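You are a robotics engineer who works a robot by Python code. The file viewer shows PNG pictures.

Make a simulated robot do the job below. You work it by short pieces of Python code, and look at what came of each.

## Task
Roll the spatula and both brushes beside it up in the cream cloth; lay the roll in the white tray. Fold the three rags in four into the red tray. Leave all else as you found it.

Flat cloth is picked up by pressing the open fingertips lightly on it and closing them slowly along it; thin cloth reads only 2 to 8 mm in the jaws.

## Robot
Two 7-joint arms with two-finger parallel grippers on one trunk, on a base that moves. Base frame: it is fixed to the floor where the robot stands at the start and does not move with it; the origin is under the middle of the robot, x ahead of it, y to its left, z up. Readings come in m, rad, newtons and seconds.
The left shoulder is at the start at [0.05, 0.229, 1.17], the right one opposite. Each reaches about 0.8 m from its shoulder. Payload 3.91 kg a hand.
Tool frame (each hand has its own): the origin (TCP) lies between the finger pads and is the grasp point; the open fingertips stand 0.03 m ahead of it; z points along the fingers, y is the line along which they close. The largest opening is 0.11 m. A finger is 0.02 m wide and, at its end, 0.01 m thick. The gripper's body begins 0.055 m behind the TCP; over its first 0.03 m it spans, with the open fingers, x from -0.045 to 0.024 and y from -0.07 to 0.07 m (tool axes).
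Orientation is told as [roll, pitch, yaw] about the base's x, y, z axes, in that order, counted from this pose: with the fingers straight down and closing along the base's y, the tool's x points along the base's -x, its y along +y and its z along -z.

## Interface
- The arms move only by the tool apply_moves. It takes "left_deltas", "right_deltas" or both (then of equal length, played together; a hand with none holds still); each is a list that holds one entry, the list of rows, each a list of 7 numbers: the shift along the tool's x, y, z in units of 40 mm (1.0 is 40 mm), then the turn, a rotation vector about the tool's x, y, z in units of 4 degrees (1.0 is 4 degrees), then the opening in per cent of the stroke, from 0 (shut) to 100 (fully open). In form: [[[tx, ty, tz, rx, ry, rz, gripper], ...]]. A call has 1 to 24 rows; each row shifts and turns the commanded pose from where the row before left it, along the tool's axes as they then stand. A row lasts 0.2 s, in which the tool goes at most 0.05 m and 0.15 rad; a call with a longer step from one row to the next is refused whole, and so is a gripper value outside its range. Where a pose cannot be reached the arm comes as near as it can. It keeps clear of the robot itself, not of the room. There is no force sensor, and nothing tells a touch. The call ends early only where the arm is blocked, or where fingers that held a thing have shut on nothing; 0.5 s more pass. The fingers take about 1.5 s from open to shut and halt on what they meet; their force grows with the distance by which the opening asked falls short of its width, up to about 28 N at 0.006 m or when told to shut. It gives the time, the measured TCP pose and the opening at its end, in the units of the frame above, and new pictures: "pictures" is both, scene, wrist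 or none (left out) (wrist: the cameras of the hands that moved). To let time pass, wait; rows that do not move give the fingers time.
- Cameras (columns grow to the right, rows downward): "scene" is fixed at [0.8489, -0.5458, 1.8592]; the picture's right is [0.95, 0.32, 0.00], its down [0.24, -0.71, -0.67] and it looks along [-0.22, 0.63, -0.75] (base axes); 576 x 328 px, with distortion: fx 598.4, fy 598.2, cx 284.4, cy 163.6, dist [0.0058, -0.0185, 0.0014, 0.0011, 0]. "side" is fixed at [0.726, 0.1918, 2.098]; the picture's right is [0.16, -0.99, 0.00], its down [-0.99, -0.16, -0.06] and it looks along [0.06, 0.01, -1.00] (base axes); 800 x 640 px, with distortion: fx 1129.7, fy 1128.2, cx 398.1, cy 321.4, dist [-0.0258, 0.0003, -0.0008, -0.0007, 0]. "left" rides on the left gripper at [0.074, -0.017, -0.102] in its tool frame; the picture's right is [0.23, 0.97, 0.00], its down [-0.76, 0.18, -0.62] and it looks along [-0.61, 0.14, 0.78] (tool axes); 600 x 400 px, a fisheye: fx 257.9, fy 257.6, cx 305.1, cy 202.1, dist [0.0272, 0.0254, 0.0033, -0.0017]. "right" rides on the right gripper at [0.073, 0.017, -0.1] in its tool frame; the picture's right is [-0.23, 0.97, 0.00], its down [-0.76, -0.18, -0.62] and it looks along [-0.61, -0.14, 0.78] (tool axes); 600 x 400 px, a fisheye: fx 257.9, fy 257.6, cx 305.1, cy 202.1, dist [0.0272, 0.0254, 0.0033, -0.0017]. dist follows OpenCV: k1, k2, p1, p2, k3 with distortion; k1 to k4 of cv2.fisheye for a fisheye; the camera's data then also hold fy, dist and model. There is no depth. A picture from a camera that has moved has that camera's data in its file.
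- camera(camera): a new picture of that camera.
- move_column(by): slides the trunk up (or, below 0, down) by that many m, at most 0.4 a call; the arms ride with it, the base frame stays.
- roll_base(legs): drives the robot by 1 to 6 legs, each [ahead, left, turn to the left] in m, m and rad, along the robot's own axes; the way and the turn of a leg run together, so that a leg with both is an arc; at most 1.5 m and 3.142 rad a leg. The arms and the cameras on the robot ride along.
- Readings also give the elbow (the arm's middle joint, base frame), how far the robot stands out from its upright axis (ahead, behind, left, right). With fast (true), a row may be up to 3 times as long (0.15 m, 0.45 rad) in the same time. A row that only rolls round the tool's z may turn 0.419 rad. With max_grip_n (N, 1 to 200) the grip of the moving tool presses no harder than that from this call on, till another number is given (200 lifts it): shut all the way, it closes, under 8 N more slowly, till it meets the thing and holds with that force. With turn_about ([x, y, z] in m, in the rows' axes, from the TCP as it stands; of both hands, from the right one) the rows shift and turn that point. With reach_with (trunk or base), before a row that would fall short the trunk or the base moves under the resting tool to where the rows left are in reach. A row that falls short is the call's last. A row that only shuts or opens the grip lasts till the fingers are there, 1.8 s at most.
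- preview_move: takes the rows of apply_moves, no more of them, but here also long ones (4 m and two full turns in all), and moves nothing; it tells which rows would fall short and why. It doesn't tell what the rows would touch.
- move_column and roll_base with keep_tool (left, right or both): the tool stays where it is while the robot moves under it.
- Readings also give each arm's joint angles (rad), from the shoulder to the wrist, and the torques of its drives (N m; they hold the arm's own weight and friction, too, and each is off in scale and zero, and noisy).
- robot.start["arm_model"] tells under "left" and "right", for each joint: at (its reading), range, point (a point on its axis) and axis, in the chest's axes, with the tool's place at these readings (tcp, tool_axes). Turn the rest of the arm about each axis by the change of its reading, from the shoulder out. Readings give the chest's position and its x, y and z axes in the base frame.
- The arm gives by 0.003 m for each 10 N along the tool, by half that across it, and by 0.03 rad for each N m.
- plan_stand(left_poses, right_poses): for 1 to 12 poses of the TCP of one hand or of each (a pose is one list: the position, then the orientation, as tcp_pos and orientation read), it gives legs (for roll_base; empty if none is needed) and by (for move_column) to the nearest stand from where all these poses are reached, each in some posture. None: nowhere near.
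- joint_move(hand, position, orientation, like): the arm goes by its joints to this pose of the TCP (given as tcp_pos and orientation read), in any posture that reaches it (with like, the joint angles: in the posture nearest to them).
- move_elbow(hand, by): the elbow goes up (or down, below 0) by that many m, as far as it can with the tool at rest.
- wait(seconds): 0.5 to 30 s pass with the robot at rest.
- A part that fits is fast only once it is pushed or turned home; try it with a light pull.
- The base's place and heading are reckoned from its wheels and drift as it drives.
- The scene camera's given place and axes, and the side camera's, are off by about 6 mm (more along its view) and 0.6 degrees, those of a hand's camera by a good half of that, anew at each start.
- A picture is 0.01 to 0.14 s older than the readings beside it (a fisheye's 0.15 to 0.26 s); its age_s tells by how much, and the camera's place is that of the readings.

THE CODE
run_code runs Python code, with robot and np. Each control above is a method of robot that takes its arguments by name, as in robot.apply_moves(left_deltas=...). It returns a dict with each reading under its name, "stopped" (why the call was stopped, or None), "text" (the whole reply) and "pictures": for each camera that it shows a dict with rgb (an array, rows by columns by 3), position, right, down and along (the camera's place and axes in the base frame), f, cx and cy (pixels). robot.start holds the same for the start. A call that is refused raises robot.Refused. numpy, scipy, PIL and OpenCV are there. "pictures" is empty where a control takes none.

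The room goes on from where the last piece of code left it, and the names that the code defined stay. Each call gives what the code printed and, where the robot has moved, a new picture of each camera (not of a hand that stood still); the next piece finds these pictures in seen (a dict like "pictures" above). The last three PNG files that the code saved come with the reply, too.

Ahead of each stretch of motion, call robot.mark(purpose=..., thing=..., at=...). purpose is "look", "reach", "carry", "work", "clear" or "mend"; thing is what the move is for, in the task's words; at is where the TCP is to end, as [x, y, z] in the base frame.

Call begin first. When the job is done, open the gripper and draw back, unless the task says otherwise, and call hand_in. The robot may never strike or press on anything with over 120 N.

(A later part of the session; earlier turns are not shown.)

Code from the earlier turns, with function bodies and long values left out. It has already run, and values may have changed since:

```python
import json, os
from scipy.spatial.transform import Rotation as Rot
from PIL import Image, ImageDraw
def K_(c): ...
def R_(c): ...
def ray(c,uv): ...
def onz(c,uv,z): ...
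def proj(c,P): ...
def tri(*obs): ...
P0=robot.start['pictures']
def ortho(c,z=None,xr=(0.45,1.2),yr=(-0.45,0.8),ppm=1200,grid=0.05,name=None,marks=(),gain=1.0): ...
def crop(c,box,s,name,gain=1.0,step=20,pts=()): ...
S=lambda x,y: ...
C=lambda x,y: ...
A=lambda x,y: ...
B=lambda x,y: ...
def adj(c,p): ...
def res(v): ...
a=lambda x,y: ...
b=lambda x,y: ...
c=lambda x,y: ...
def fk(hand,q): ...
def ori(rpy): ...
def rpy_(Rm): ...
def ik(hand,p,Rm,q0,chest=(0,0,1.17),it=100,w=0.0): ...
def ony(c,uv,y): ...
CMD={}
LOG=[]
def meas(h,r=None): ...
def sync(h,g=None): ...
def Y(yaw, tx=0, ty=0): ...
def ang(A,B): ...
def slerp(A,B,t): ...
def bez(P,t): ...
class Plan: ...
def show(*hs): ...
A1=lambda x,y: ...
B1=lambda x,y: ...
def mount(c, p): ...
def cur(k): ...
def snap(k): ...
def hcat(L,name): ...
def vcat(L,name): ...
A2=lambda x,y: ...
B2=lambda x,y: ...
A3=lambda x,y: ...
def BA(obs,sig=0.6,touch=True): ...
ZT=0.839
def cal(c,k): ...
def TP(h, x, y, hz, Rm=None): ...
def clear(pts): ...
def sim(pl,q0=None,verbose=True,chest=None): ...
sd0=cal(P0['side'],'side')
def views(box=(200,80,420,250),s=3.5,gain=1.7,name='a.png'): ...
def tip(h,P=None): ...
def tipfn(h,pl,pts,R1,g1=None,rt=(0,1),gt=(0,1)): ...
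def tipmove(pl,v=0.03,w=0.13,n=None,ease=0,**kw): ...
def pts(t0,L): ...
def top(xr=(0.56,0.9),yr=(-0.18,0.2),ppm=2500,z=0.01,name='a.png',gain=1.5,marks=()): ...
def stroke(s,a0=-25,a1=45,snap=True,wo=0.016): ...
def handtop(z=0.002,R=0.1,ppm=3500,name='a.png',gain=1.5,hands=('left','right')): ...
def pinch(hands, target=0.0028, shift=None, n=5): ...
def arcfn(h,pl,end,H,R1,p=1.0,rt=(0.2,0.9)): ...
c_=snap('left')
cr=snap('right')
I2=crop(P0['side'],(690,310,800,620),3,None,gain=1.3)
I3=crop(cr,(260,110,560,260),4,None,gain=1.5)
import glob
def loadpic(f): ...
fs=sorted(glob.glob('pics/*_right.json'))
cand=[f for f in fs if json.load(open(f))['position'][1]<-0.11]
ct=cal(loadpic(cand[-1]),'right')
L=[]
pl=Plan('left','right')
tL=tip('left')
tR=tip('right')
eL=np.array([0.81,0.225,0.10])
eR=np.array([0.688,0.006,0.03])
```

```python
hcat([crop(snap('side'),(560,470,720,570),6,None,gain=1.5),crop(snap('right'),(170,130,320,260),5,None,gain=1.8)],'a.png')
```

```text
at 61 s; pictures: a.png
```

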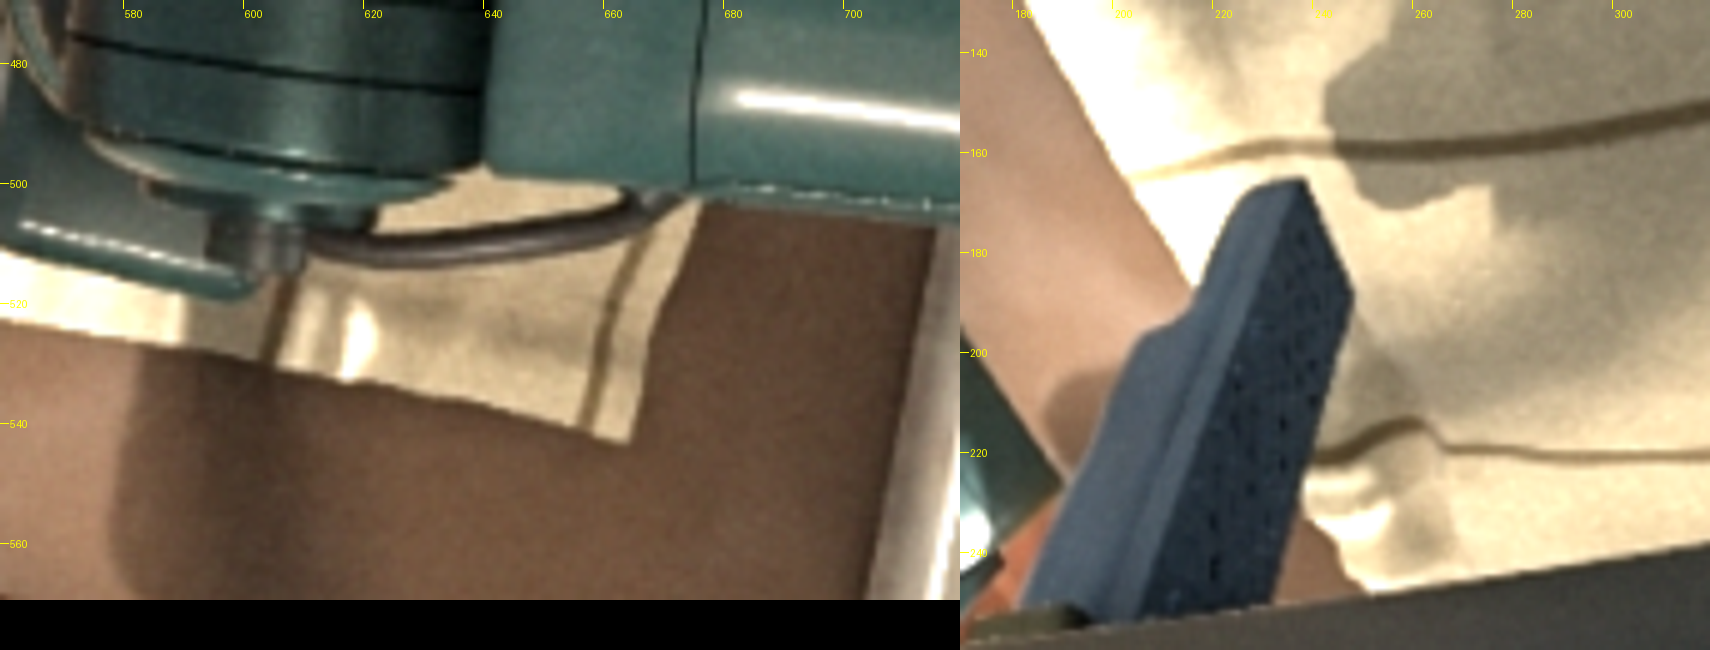

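```python
aR=CMD['right'][0].copy(); aR[2]=0.8728
r=Plan('right').to(right=dict(p=aR),v=0.01).run()
r=Plan('right').to(right=dict(g=0.03),n=7).to(right=dict(g=0.0),n=1).run()
crop(snap('right'),(150,0,450,260),4,'a.png',gain=1.7)
```

```text
t61.6 right tcp [0.6913 0.0052 0.8727] err mm [ 0.4  0.2 -0.1] ang 0.007 w 0.0777 elbow [0.675, -0.2891, 1.121] tq [11.2, 0.26, 5.97, 0.91] q [1.421, 0.229, -1.758, 1.784, -1.768, 1.391, 0.093] chest z 1.17
t65.3 right tcp [0.6909 0.0053 0.8732] err mm [-0.   0.3  0.4] ang 0.005 w 0.0241 elbow [0.675, -0.2891, 1.121] tq [11.24, 0.61, 5.77, 0.95] q [1.421, 0.229, -1.756, 1.785, -1.766, 1.393, 0.093] chest z 1.17
at 67 s; pictures: scene, right, side, a.png
```

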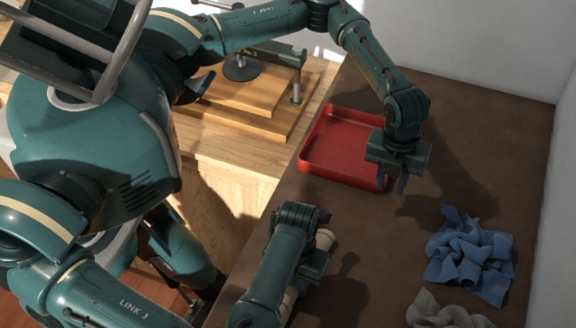

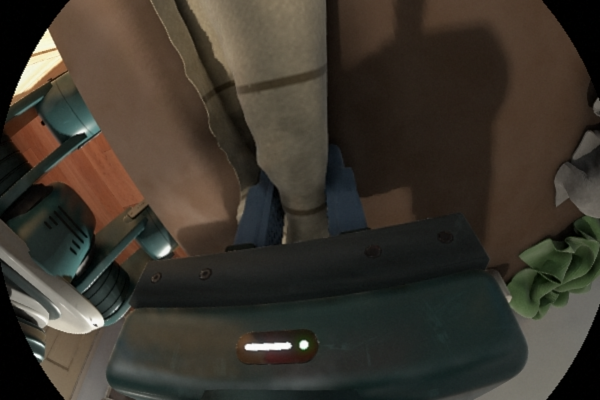

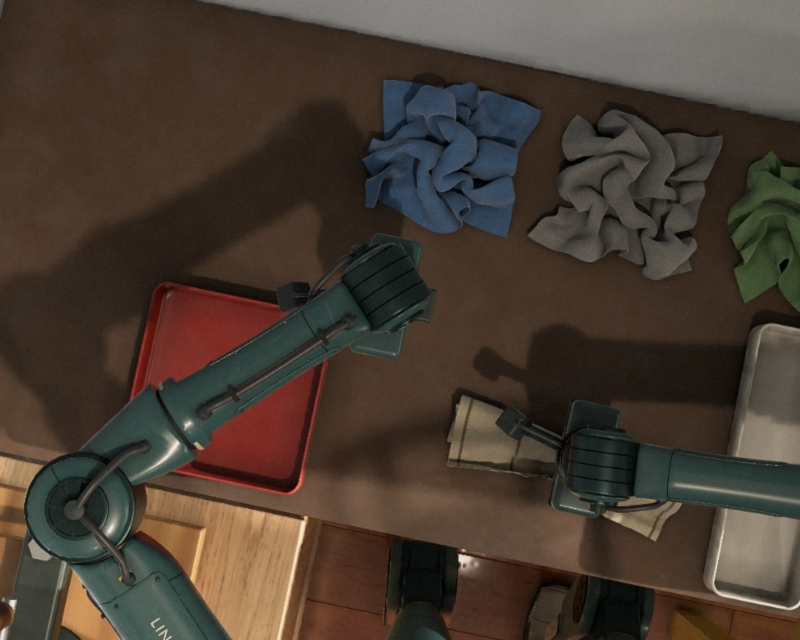

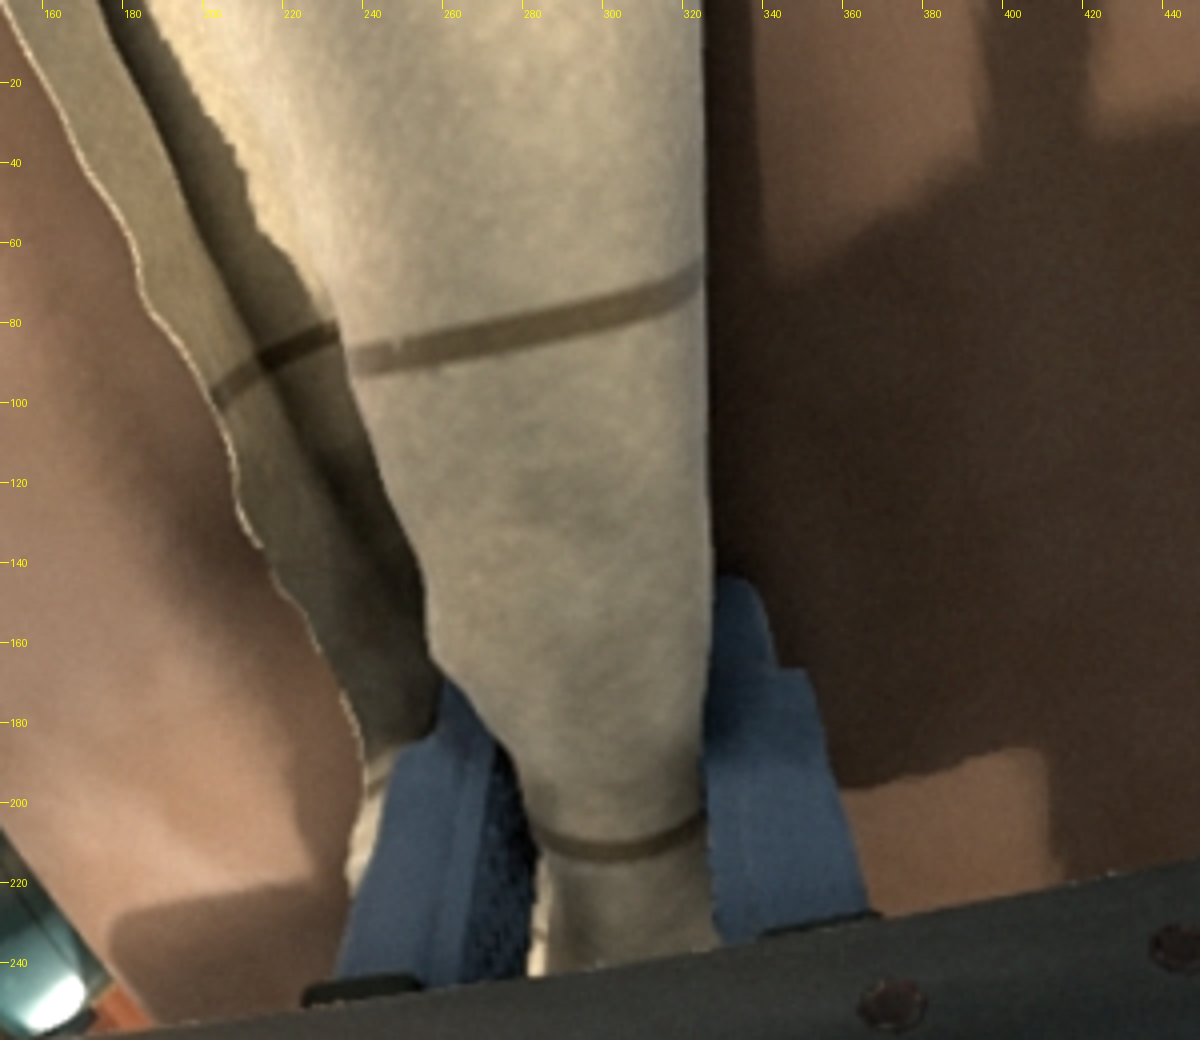

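```python
robot.mark(purpose='carry',thing='the roll',at=[0.712,-0.222,0.88])
r=Plan('right').to(right=dict(d=[0.003,-0.015,0.055],via=[CMD['right'][0]+[0,0,0.04]]),v=0.016,ease=0.5).run()
hcat([crop(snap('right'),(150,0,450,260),2.6,None,gain=1.7),crop(snap('left'),(90,130,290,260),4.4,None,gain=1.6)],'a.png')
crop(snap('scene'),(230,200,390,328),6,'b.png',gain=1.6)
```

```text
t69.5 right tcp [ 0.6936 -0.0099  0.9284] err mm [-0.3  0.1  0.6] ang 0.003 w 0.0239 elbow [0.6752, -0.307, 1.1539] tq [11.87, 0.31, 6.11, 0.27] q [1.524, 0.29, -1.691, 1.861, -1.655, 1.457, 0.082] chest z 1.1711
at 73 s; pictures: scene, right, side, a.png, b.png
```

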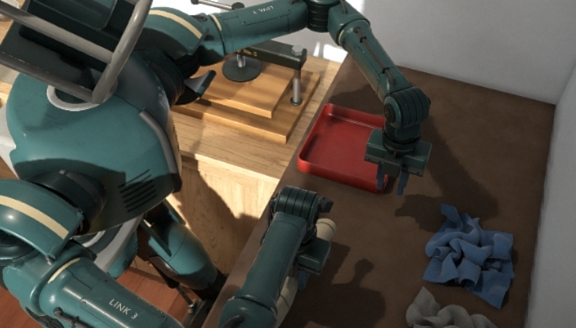

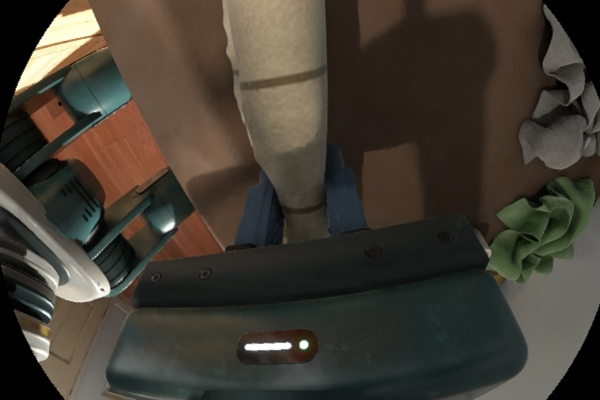

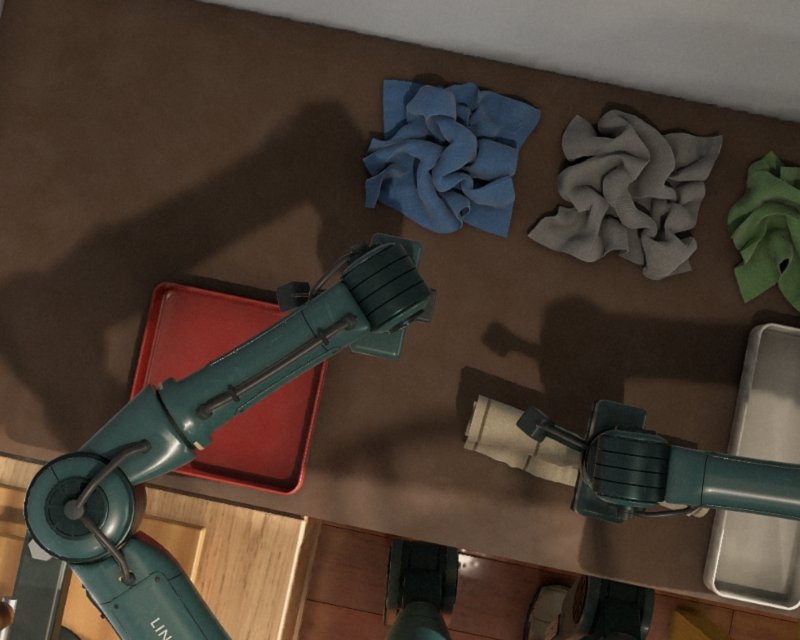

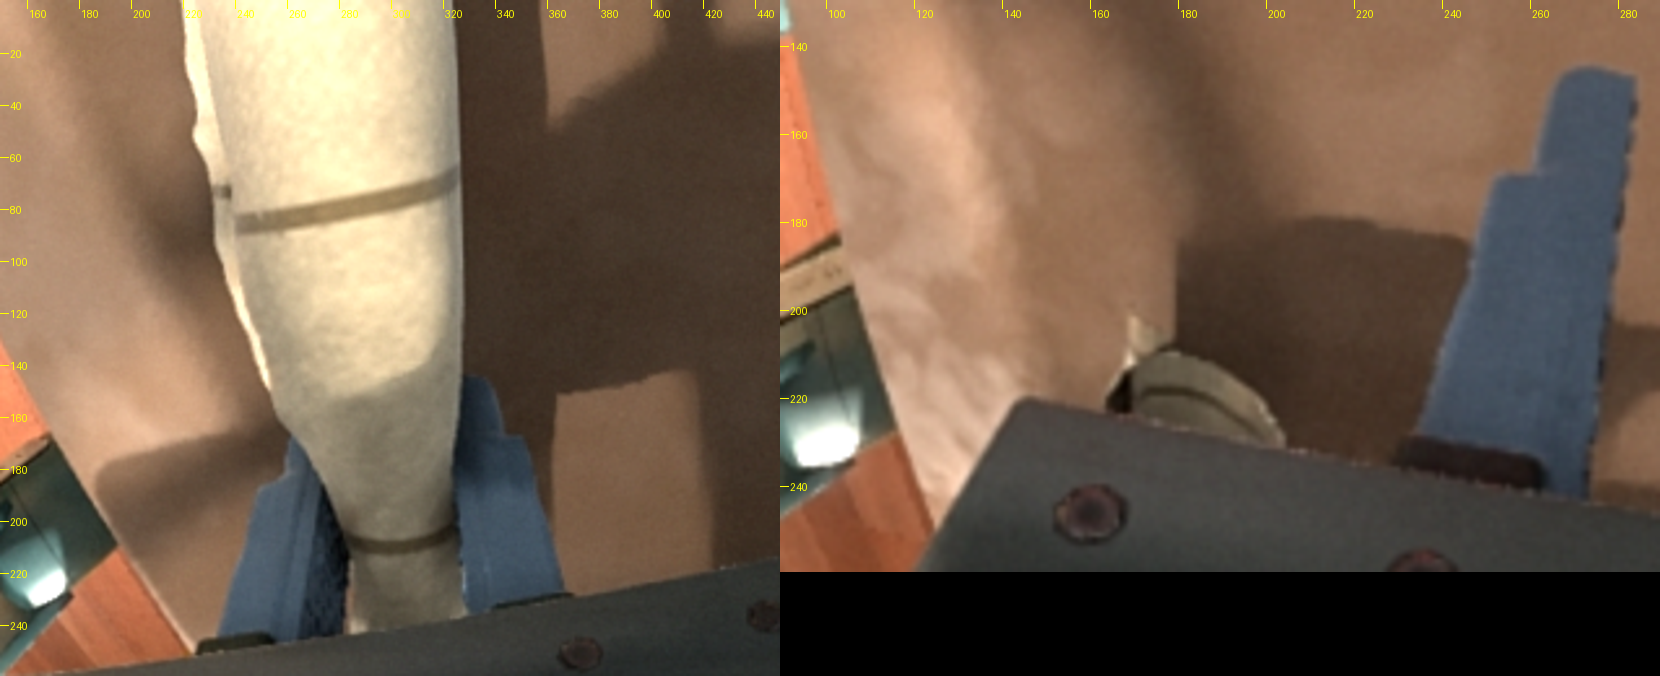

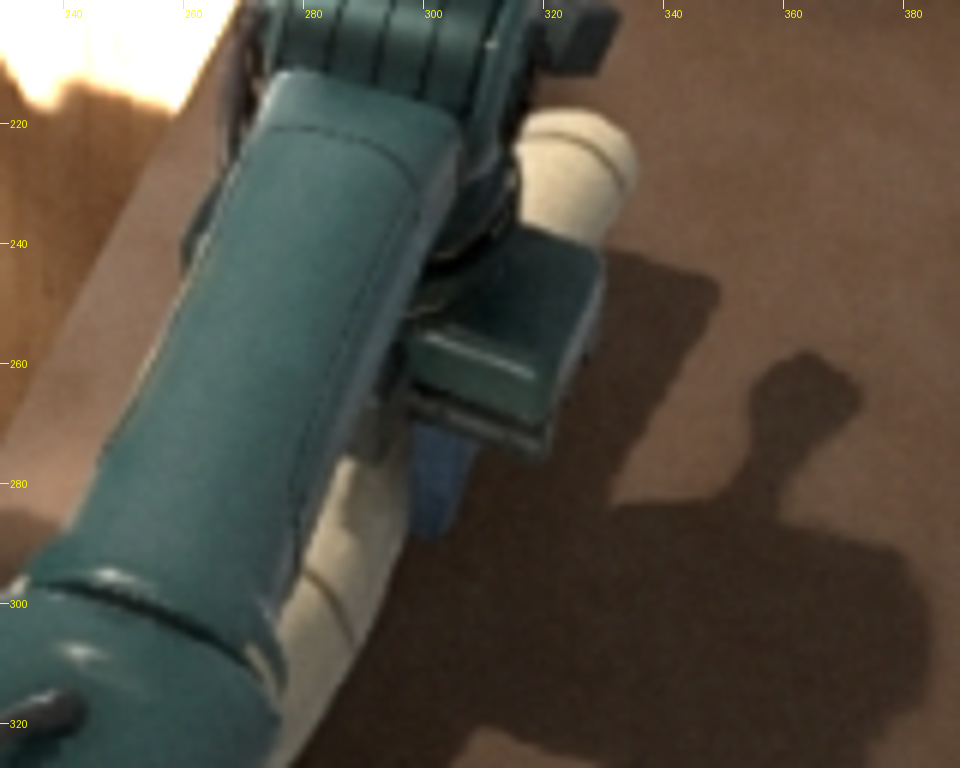

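```python
top(xr=(0.6,0.78),yr=(-0.18,0.16),ppm=4000,z=0.075,marks=[tip('right')])
print(tip('right'))
```

```text
[ 0.691  -0.009   0.0567]
at 73 s; pictures: a.png
```

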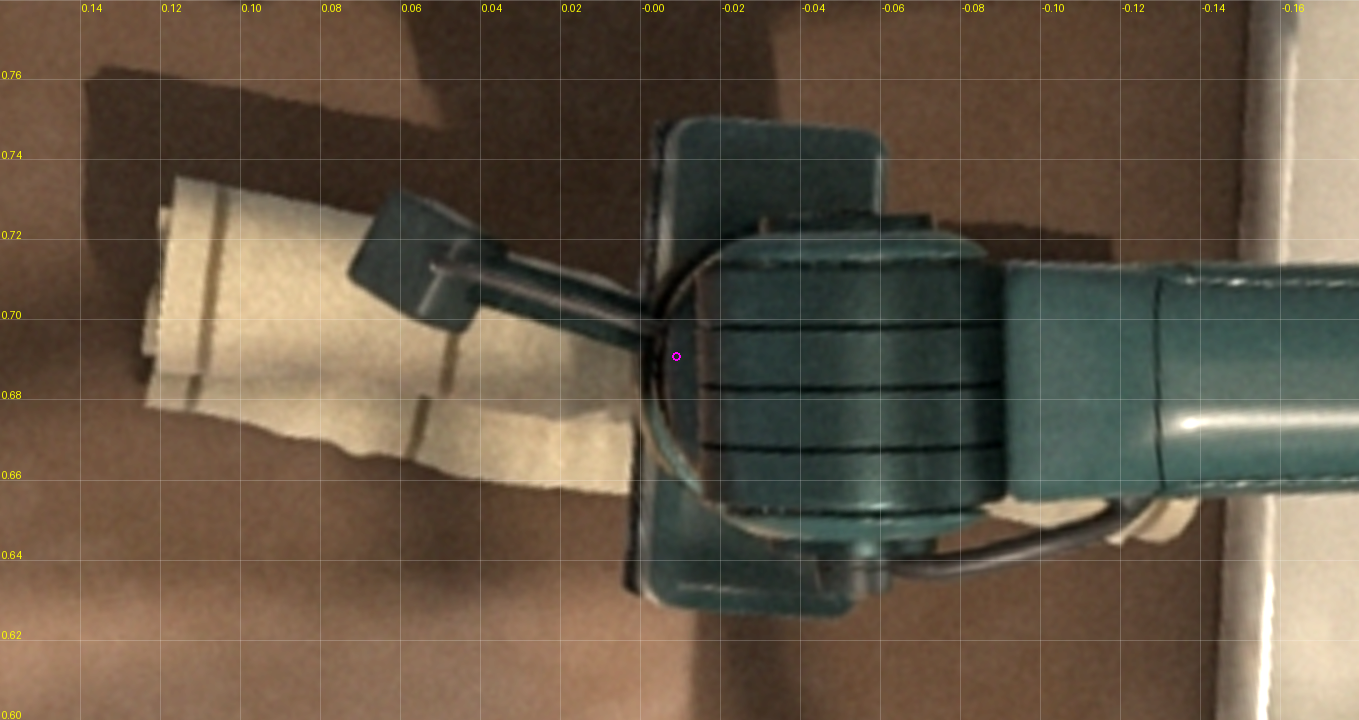

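```python
ax=np.array([np.cos(np.radians(-2.8)),np.sin(np.radians(-2.8)),0])
def RL(th): return Rot.from_rotvec(ax*np.radians(th)).as_matrix()@Y(1.0)
pl=Plan('right'); t0=tip('right')
tipmove(pl,right=dict(pts=[t0+[0,-0.02,0.05],[0.711,-0.19,0.125],[0.711,-0.192,0.052]],R1=RL(42),rt=(0,0.8)),v=0.022,w=0.10,ease=0.5)
_=sim(pl); pl.preview()
for P in pl.P['right'][::3]: print(tip('right',P),np.degrees(rpy_(P[1])))
```

```text
right ik err 0.0002 joint margin 0.25 press clearance 9.000 end q [ 1.29  1.25 -1.62  1.98 -1.13  0.85 -2.72] elbow [ 0.4847 -0.5259  1.1373]
22 rows; preview (every 1): every row is in reach
[ 0.691  -0.009   0.0567] [  0.    0.  -94.2]
[ 0.6916 -0.0189  0.0706] [  4.5987   3.6059 -82.7897]
[ 0.6934 -0.0386  0.084 ] [ 10.7804   6.5499 -69.069 ]
[ 0.6964 -0.0669  0.0945] [ 18.0677   7.9694 -53.9193]
[ 0.7001 -0.0997  0.1   ] [ 25.6956   7.3983 -38.2531]
[ 0.704  -0.1326  0.0996] [ 32.895    4.8056 -22.7793]
[ 0.7074 -0.1612  0.0925] [39.0379  0.5038 -8.021 ]
[ 0.7107 -0.1888  0.0675] [41.9373 -2.5417  0.0258]
at 73 s; pictures: scene, side
```

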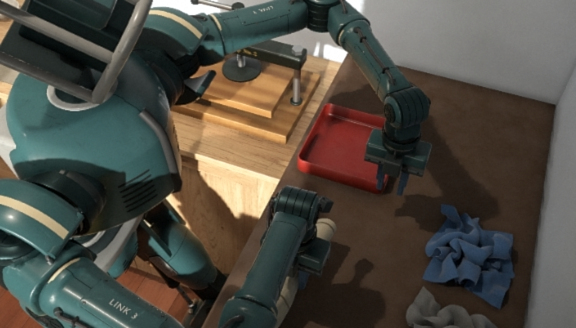

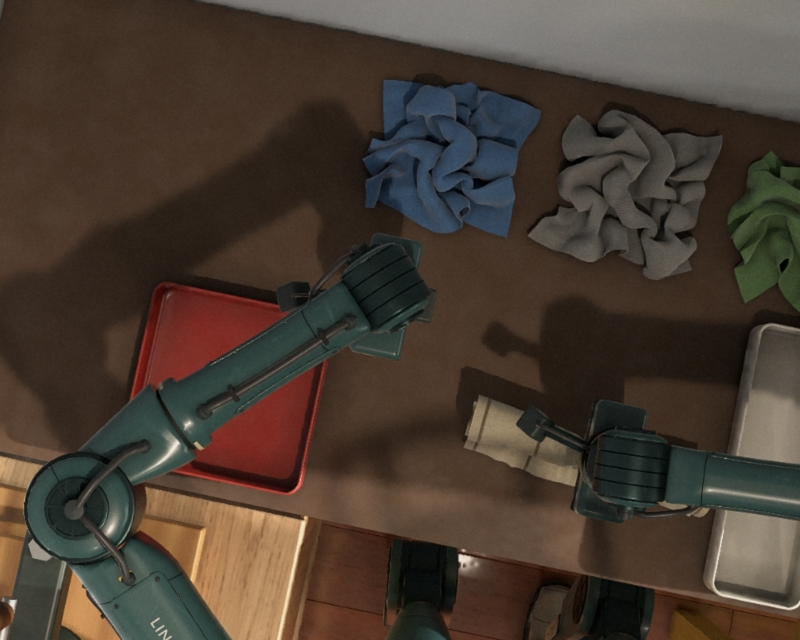

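```python
def RL(th,psi=-2.8):
    a=np.array([np.cos(np.radians(psi)),np.sin(np.radians(psi)),0]); return Rot.from_rotvec(a*np.radians(th)).as_matrix()@Y(psi+3.8)
t0=tip('right'); cp=[t0,t0+[0,-0.02,0.05],[0.711,-0.20,0.125],[0.711,-0.194,0.056]]
def F(t):
    q=bez(cp,t); k=np.clip(t/0.8,0,1); Rm=RL(42*np.clip((t-0.25)/0.6,0,1),-98+95.2*k); return TP('right',*q,Rm),Rm,0.0
pl=Plan('right').fn({'right':F},v=0.024,w=0.11,ease=0.5)
r=pl.run()
hcat([crop(snap('right'),(120,0,480,270),2.8,None,gain=1.6),crop(snap('side'),(660,300,800,630),2.4,None,gain=1.4)],'a.png')
```

```text
t77.6 right tcp [ 0.7135 -0.2157  0.9196] err mm [ 0.5 -0.7  0.2] ang 0.008 w 0.0239 elbow [0.483, -0.5271, 1.1389] tq [8.07, 2.66, 5.92, 1.52] q [1.288, 1.257, -1.611, 1.986, -1.134, 0.866, -2.709] chest z 1.1716
at 80 s; pictures: scene, right, side, a.png
```

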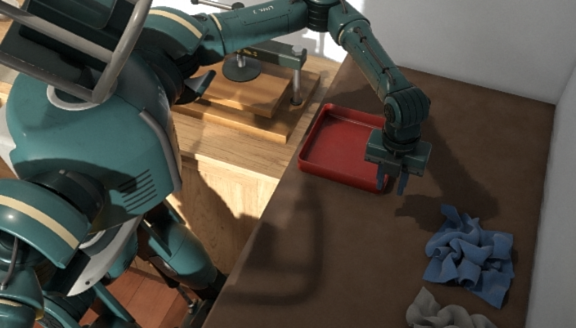

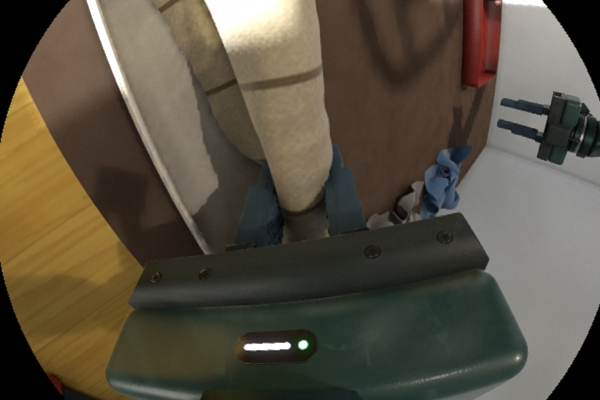

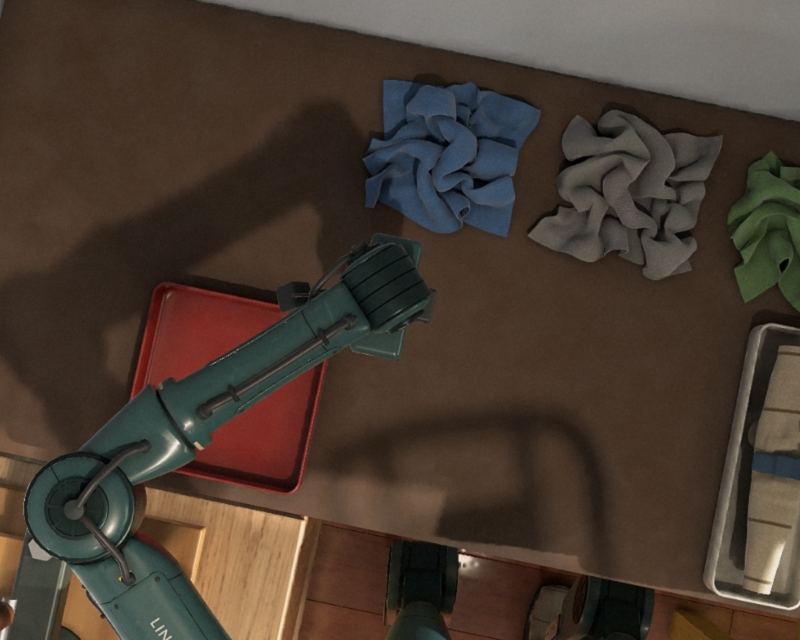

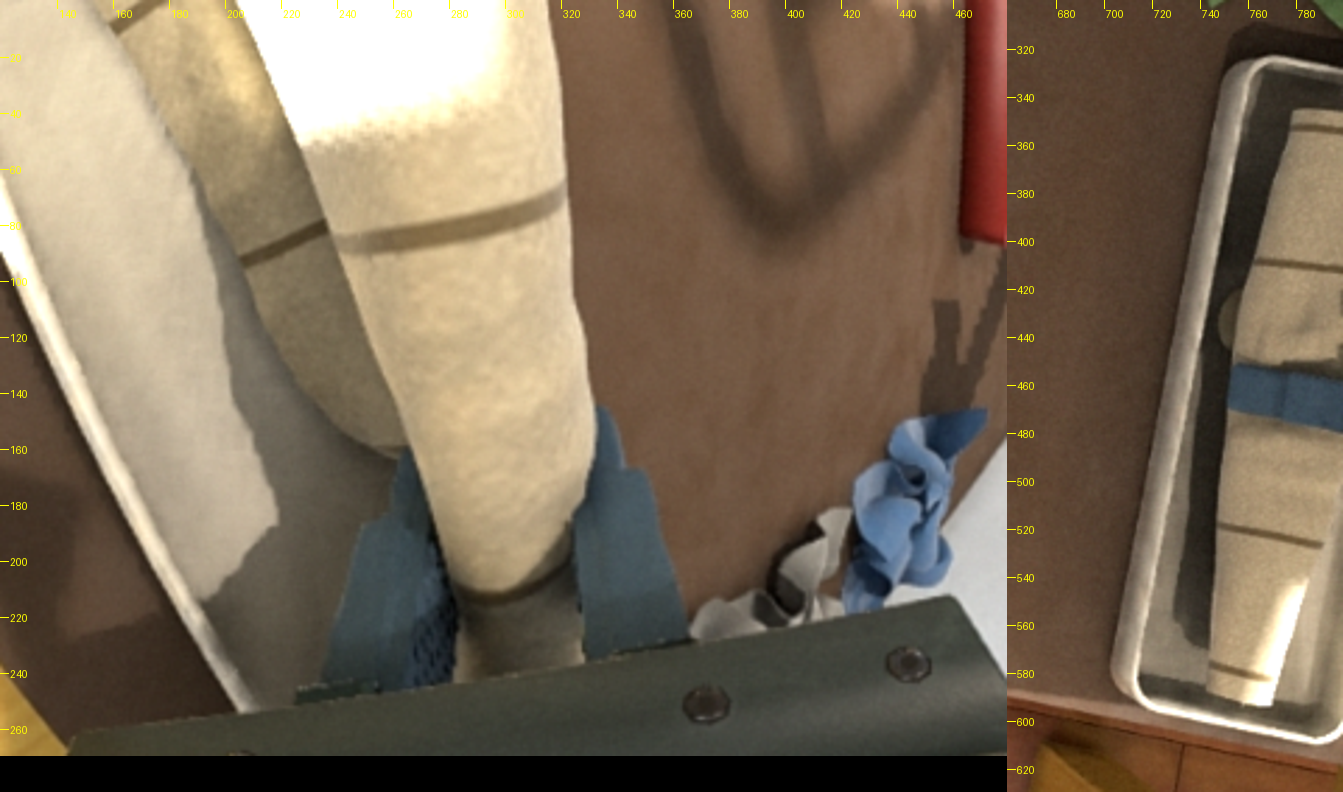

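```python
key=np.array([[-0.194,0.056,42],[-0.195,0.040,42],[-0.203,0.033,40],[-0.212,0.028,34],[-0.219,0.020,22],[-0.224,0.012,9],[-0.226,0.008,0]])
prof=np.array([[0.022,a] for a in np.linspace(0,0.018,4)]+[[0.027,a] for a in np.linspace(0.018,0.07,14)]+[[b,0.07] for b in (0.03,0.035)]+[[b,0.085] for b in np.linspace(0.035,0.07,8)])
for y,h,th in key:
    th=np.radians(th); Pw=np.c_[y-(prof[:,0]*np.cos(th)+prof[:,1]*np.sin(th)),h-prof[:,0]*np.sin(th)+prof[:,1]*np.cos(th)]
    d=np.hypot(np.maximum(0,np.maximum(Pw[:,0]+0.264,-0.268-Pw[:,0])),np.maximum(0,Pw[:,1]-0.038)); print(y,h,'wall gap %.4f lowest %.4f'%(d.min(),Pw[:,1].min()))
def F(t):
    k=[np.interp(t*6,np.arange(7),key[:,i]) for i in range(3)]; Rm=RL(k[2]); return TP('right',0.711,k[0],k[1],Rm),Rm,0.0
pl=Plan('right').fn({'right':F},v=0.008,w=0.07)
r=pl.run()
hcat([crop(snap('right'),(120,0,480,270),2.8,None,gain=1.6),crop(snap('side'),(660,300,800,630),2.4,None,gain=1.4)],'a.png')
```

```text
-0.194 0.056 wall gap 0.0371 lowest 0.0413
-0.195 0.04 wall gap 0.0256 lowest 0.0253
-0.203 0.033 wall gap 0.0165 lowest 0.0189
-0.212 0.028 wall gap 0.0105 lowest 0.0157
-0.219 0.02 wall gap 0.0080 lowest 0.0118
-0.224 0.012 wall gap 0.0086 lowest 0.0086
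-0.226 0.008 wall gap 0.0110 lowest 0.0080
t85.1 right tcp [ 0.7145 -0.2277  0.8794] err mm [ 0.6 -0.7  0.3] ang 0.006 w 0.0238 elbow [0.5679, -0.4789, 1.1449] tq [9.52, 1.38, 5.42, 1.14] q [1.456, 0.948, -1.782, 2.026, -1.77, 1.332, -2.046] chest z 1.1717
at 87 s; pictures: scene, right, side, a.png
```

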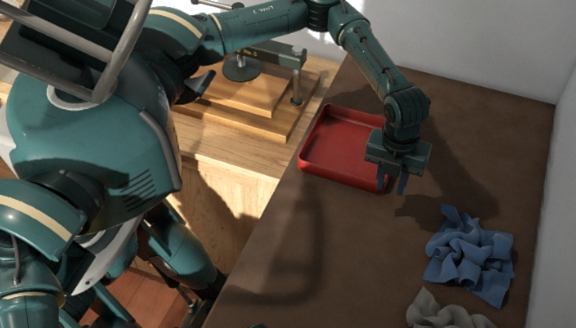

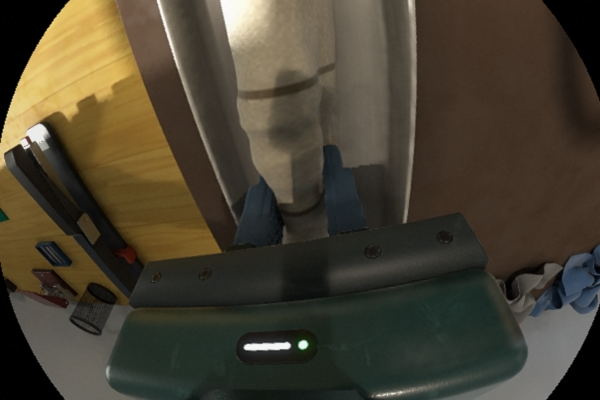

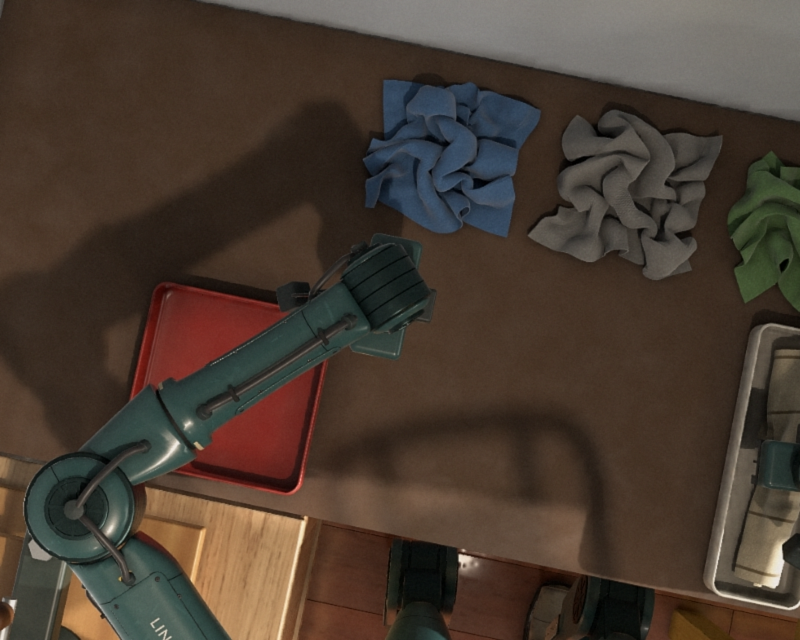

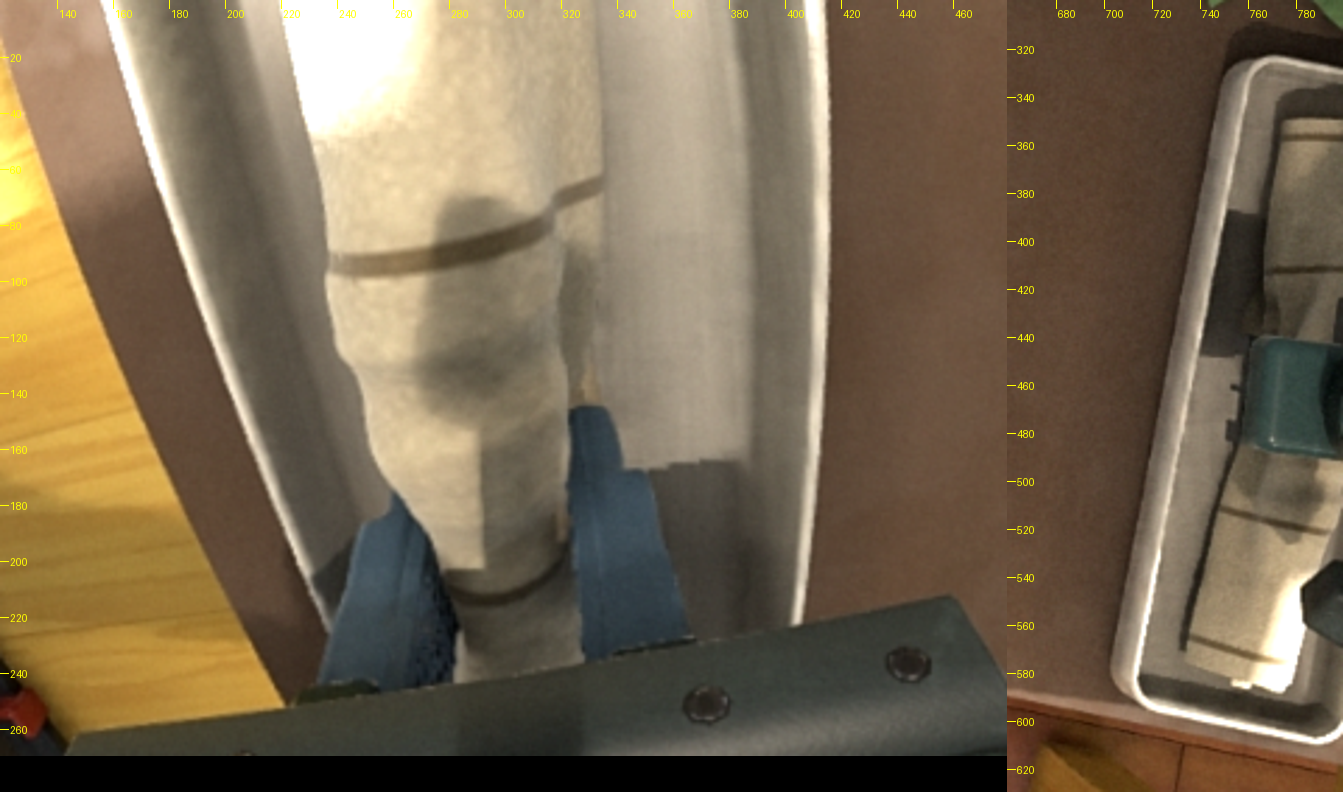

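```python
robot.mark(purpose='clear',thing='the roll',at=[0.712,-0.22,0.96])
pl=Plan('right').to(right=dict(d=[0,0.007,0.001],g=0.050),n=5).to(right=dict(d=[0,0,0.04]),n=4).to(right=dict(d=[0.01,0.0,0.04]),n=2)
r=pl.run()
hcat([crop(snap('right'),(120,0,480,270),2.8,None,gain=1.6),crop(snap('side'),(660,300,800,630),2.4,None,gain=1.4)],'a.png')
```

```text
t91.0 right tcp [ 0.724  -0.2206  0.9606] err mm [ 0.1 -0.6  0.5] ang 0.003 w 0.0505 elbow [0.5699, -0.478, 1.1781] tq [9.77, 0.1, 5.78, 0.05] q [1.604, 0.946, -1.689, 2.046, -1.595, 1.48, -2.058] chest z 1.174
at 91 s; pictures: scene, right, side, a.png
```

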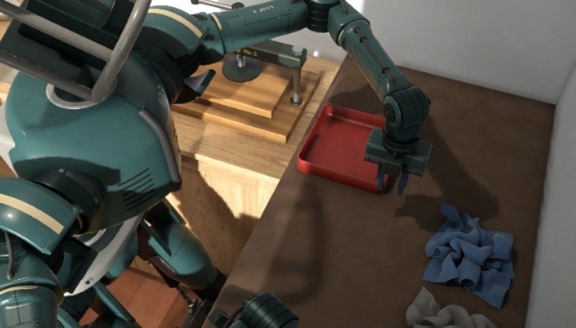

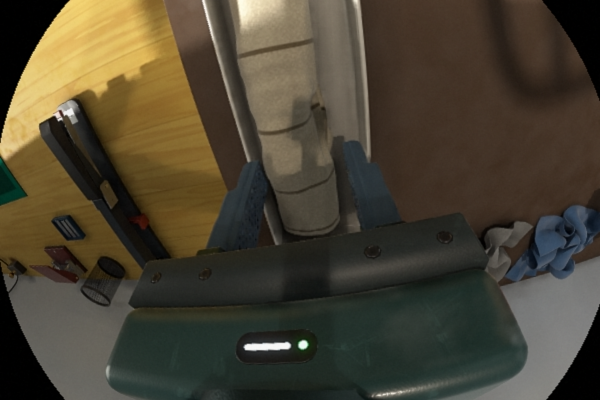

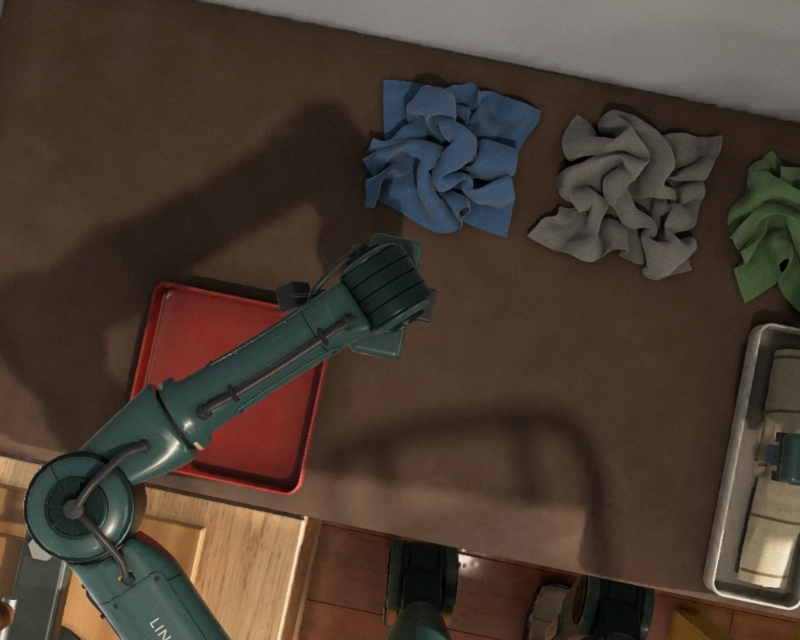

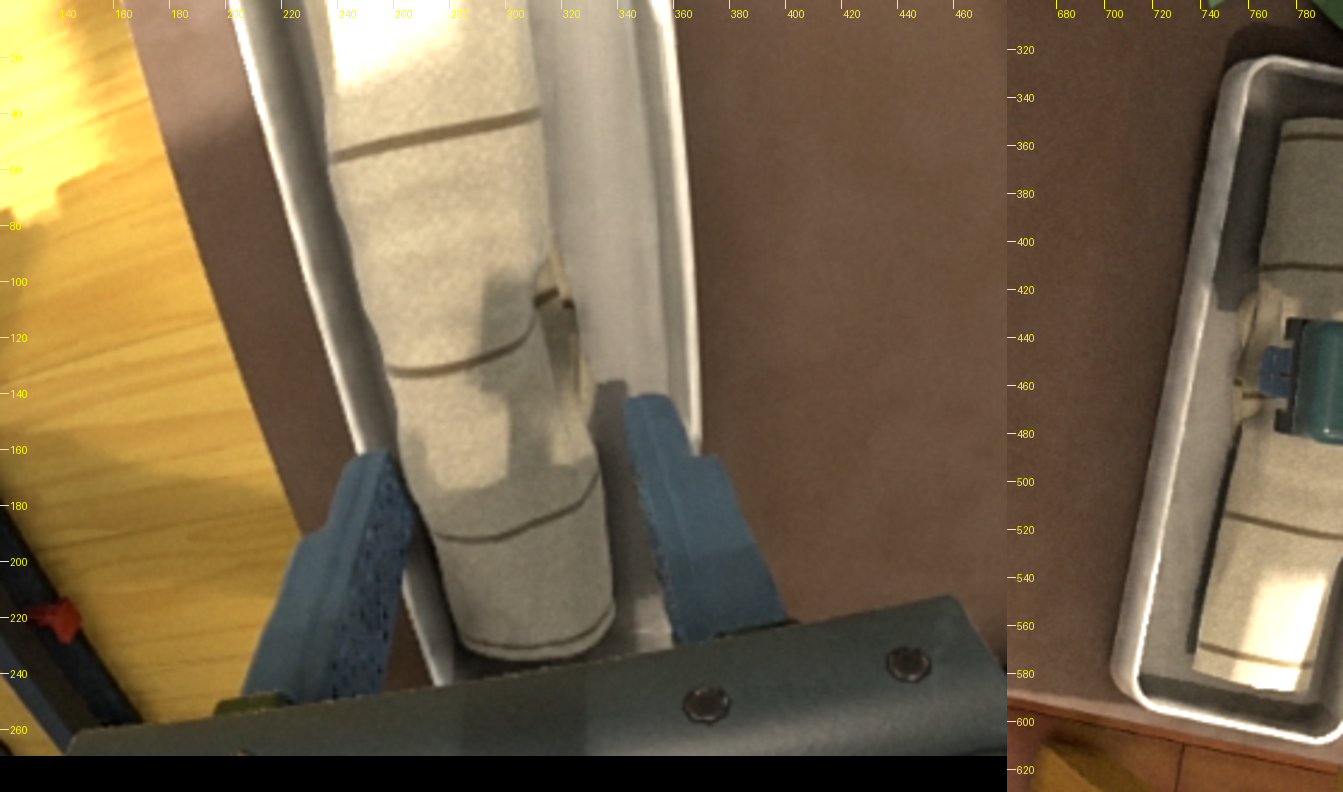

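```python
top(xr=(0.86,1.1),yr=(-0.24,0.31),ppm=3000,z=0.01,gain=1.6)
hcat([crop(snap('left'),(360,80,550,260),4.5,None,gain=1.6),crop(snap('scene'),(400,190,530,328),6,None,gain=1.9)],'b.png')
```

```text
at 91 s; pictures: a.png, b.png
```

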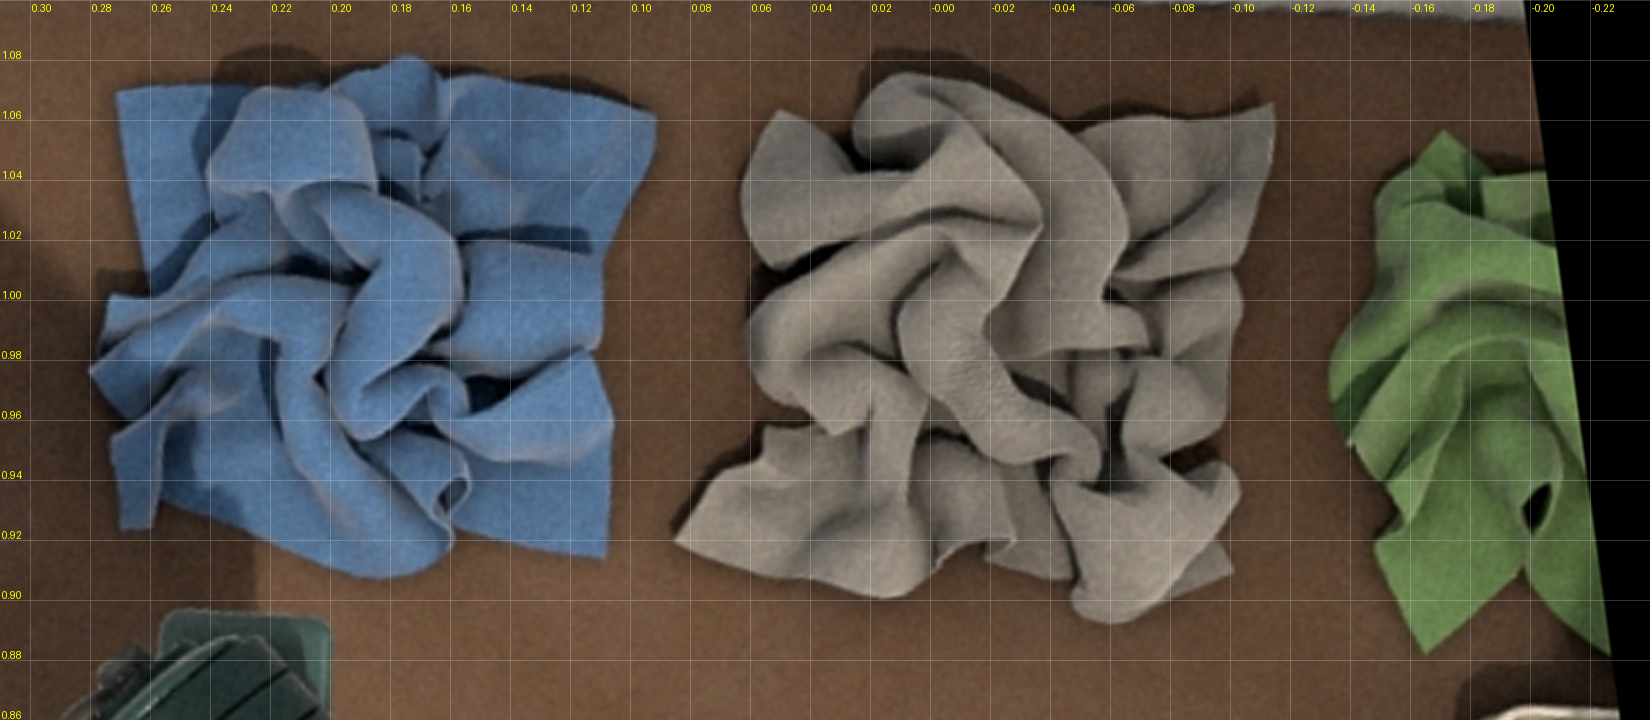

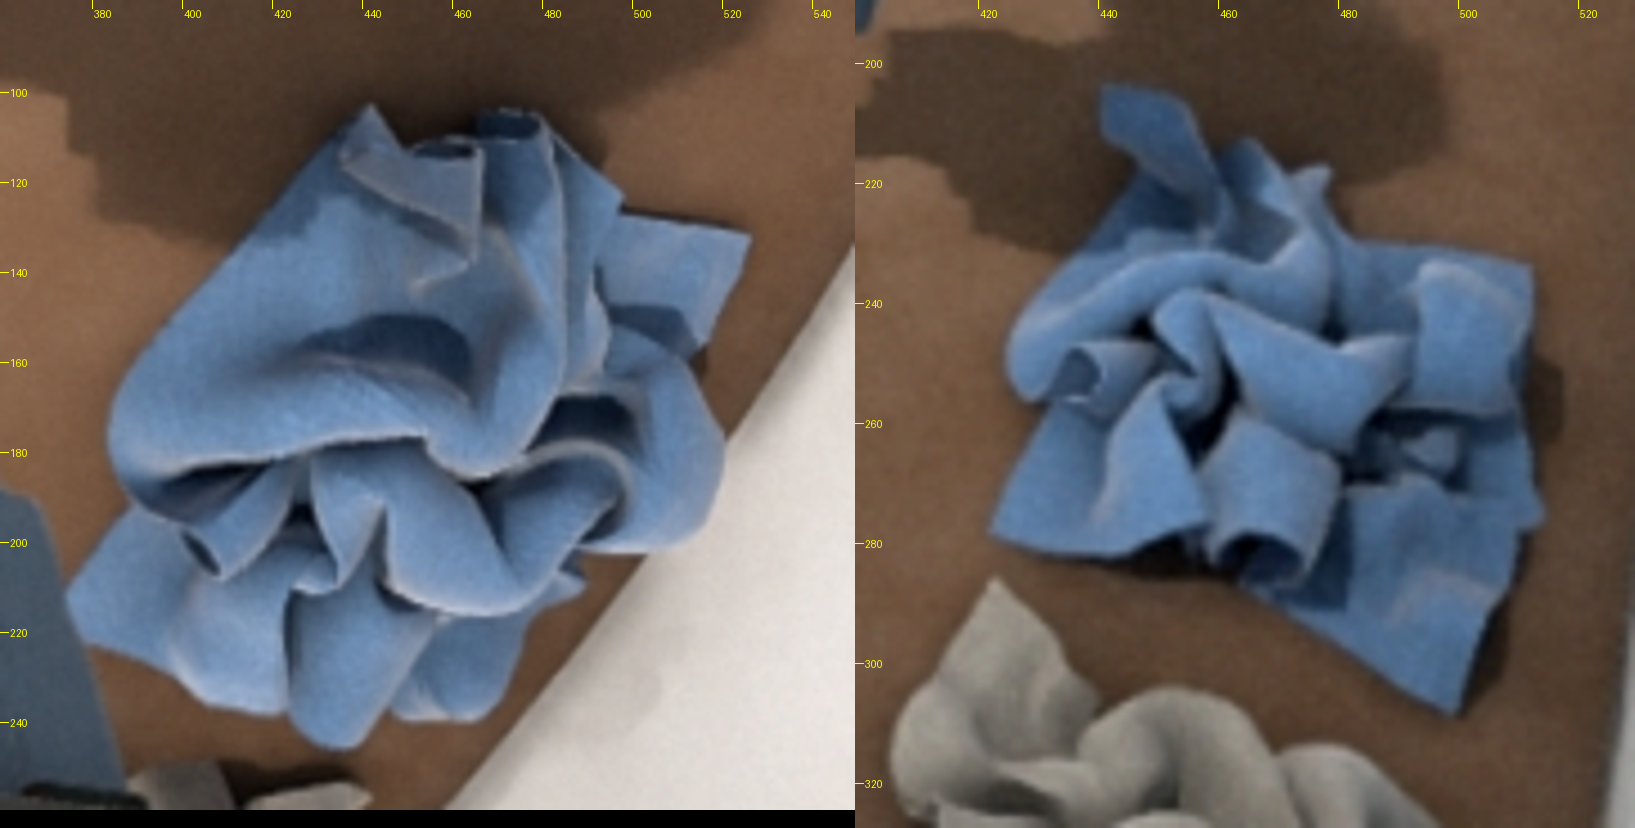

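```python
cS,cL,cC=snap('side'),snap('left'),snap('scene')
def so(x,y,z=0.01,c=None): c=c or cS; return (c,proj(c,[x,y,ZT+z]))
for nm,o in {'tipA':[so(0.924,0.2595),(cL,(435.3,115.5)),(cC,(440.5,204))],'tipA2':[so(0.924,0.2595),(cL,(435.3,115.5))],'tipA3':[(cL,(435.3,115.5)),(cC,(440.5,204))],'B':[so(0.924,0.270),(cC,(440.8,211))],'C':[so(0.954,0.273),(cL,(441.8,102.5))],'D':[so(0.961,0.257),(cL,(466,112.5))],'D2':[so(0.954,0.273),(cC,(454,206))]}.items():
    p,e=tri(*o); print(nm,p-[0,0,ZT],np.round(e,4))
def RC(yaw,lean):
    # closing line level; the hand leans by 'lean' deg about it (body toward the tool's +x for lean>0)
    return Y(yaw)@Rot.from_euler('y',-lean,degrees=True).as_matrix()
print(RC(0,20)[:,2])
for yaw,lean in ((-147,-20),(-147,-25),(-135,-25),(-180,-25),(-180,-30),(-160,-22),(-120,-30)):
    Rm=RC(yaw,lean); print(yaw,lean,end=' '); _=sim(Plan('right').to(right=dict(p=TP('right',0.93,0.122,0.004,Rm),R=Rm)))
for yaw,lean in ((0,0),(0,15),(0,25)):
    Rm=RC(yaw,lean); print(yaw,lean,end=' '); _=sim(Plan('left').to(left=dict(p=TP('left',0.93,0.263,0.01,Rm),R=Rm)))
```

```text
tipA [0.9161 0.26   0.0464] [0.0034 0.0036 0.0027]
tipA2 [0.9204 0.2581 0.0328] [0.0002 0.0002]
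tipA3 [0.9147 0.2617 0.0461] [0.0025 0.0025]
B [0.9225 0.2695 0.0176] [0.0003 0.0003]
C [ 0.9556  0.2688 -0.0162] [0.0066 0.0066]
D [0.9623 0.2617 0.0135] [0.0052 0.0052]
D2 [0.946  0.2706 0.0433] [0.0021 0.0021]
[ 0.342   0.     -0.9397]
-147 -20 right ik err 0.0001 joint margin 0.08 press clearance 9.000 end q [ 1.34 -0.32 -1.6   0.48 -1.81  1.06  0.27] elbow [ 0.6529 -0.1209  1.107 ]
-147 -25 right ik err 0.0001 joint margin 0.19 press clearance 9.000 end q [ 1.32 -0.21 -1.61  0.7  -1.92  0.99  0.42] elbow [ 0.6629 -0.1545  1.0995]
-135 -25 right ik err 0.0002 joint margin 0.21 press clearance 9.000 end q [ 1.33 -0.19 -1.61  0.68 -1.78  0.96  0.12] elbow [ 0.6648 -0.16    1.101 ]
-180 -25 right ik err 0.6245 joint margin 0.02 press clearance 9.000 end q [ 1.54 -0.35 -2.17  0.73 -1.57  0.93 -2.98] elbow [ 0.6581 -0.116   1.1546]
-180 -30 right ik err 0.5747 joint margin 0.02 press clearance 9.000 end q [ 1.61 -0.38 -2.33  0.83 -1.57  0.83 -2.98] elbow [ 0.6563 -0.1105  1.1714]
-160 -22 right ik err 0.0001 joint margin 0.08 press clearance 9.000 end q [ 1.32 -0.32 -1.59  0.55 -1.96  1.08  0.61] elbow [ 0.6526 -0.1226  1.1031]
-120 -30 right ik err 0.0001 joint margin 0.28 press clearance 9.000 end q [ 1.31 -0.12 -1.59  0.71 -1.62  0.87 -0.26] elbow [ 0.6682 -0.1816  1.0949]
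0 0 left ik err 0.0001 joint margin 0.52 press clearance 0.084 end q [ 1.43  0.51 -1.69  0.9   1.59 -1.35  0.39] elbow [0.6499 0.355  1.132 ]
0 15 left ik err 0.0001 joint margin 0.52 press clearance 0.083 end q [ 1.4   0.71 -1.68  1.28  1.35 -1.12  0.64] elbow [0.6176 0.4068 1.131 ]
0 25 left ik err 0.0001 joint margin 0.52 press clearance 0.066 end q [ 1.36  0.8  -1.66  1.46  1.13 -0.99  0.81] elbow [0.5973 0.429  1.1236]
at 91 s; pictures: none, as the robot has not moved
```

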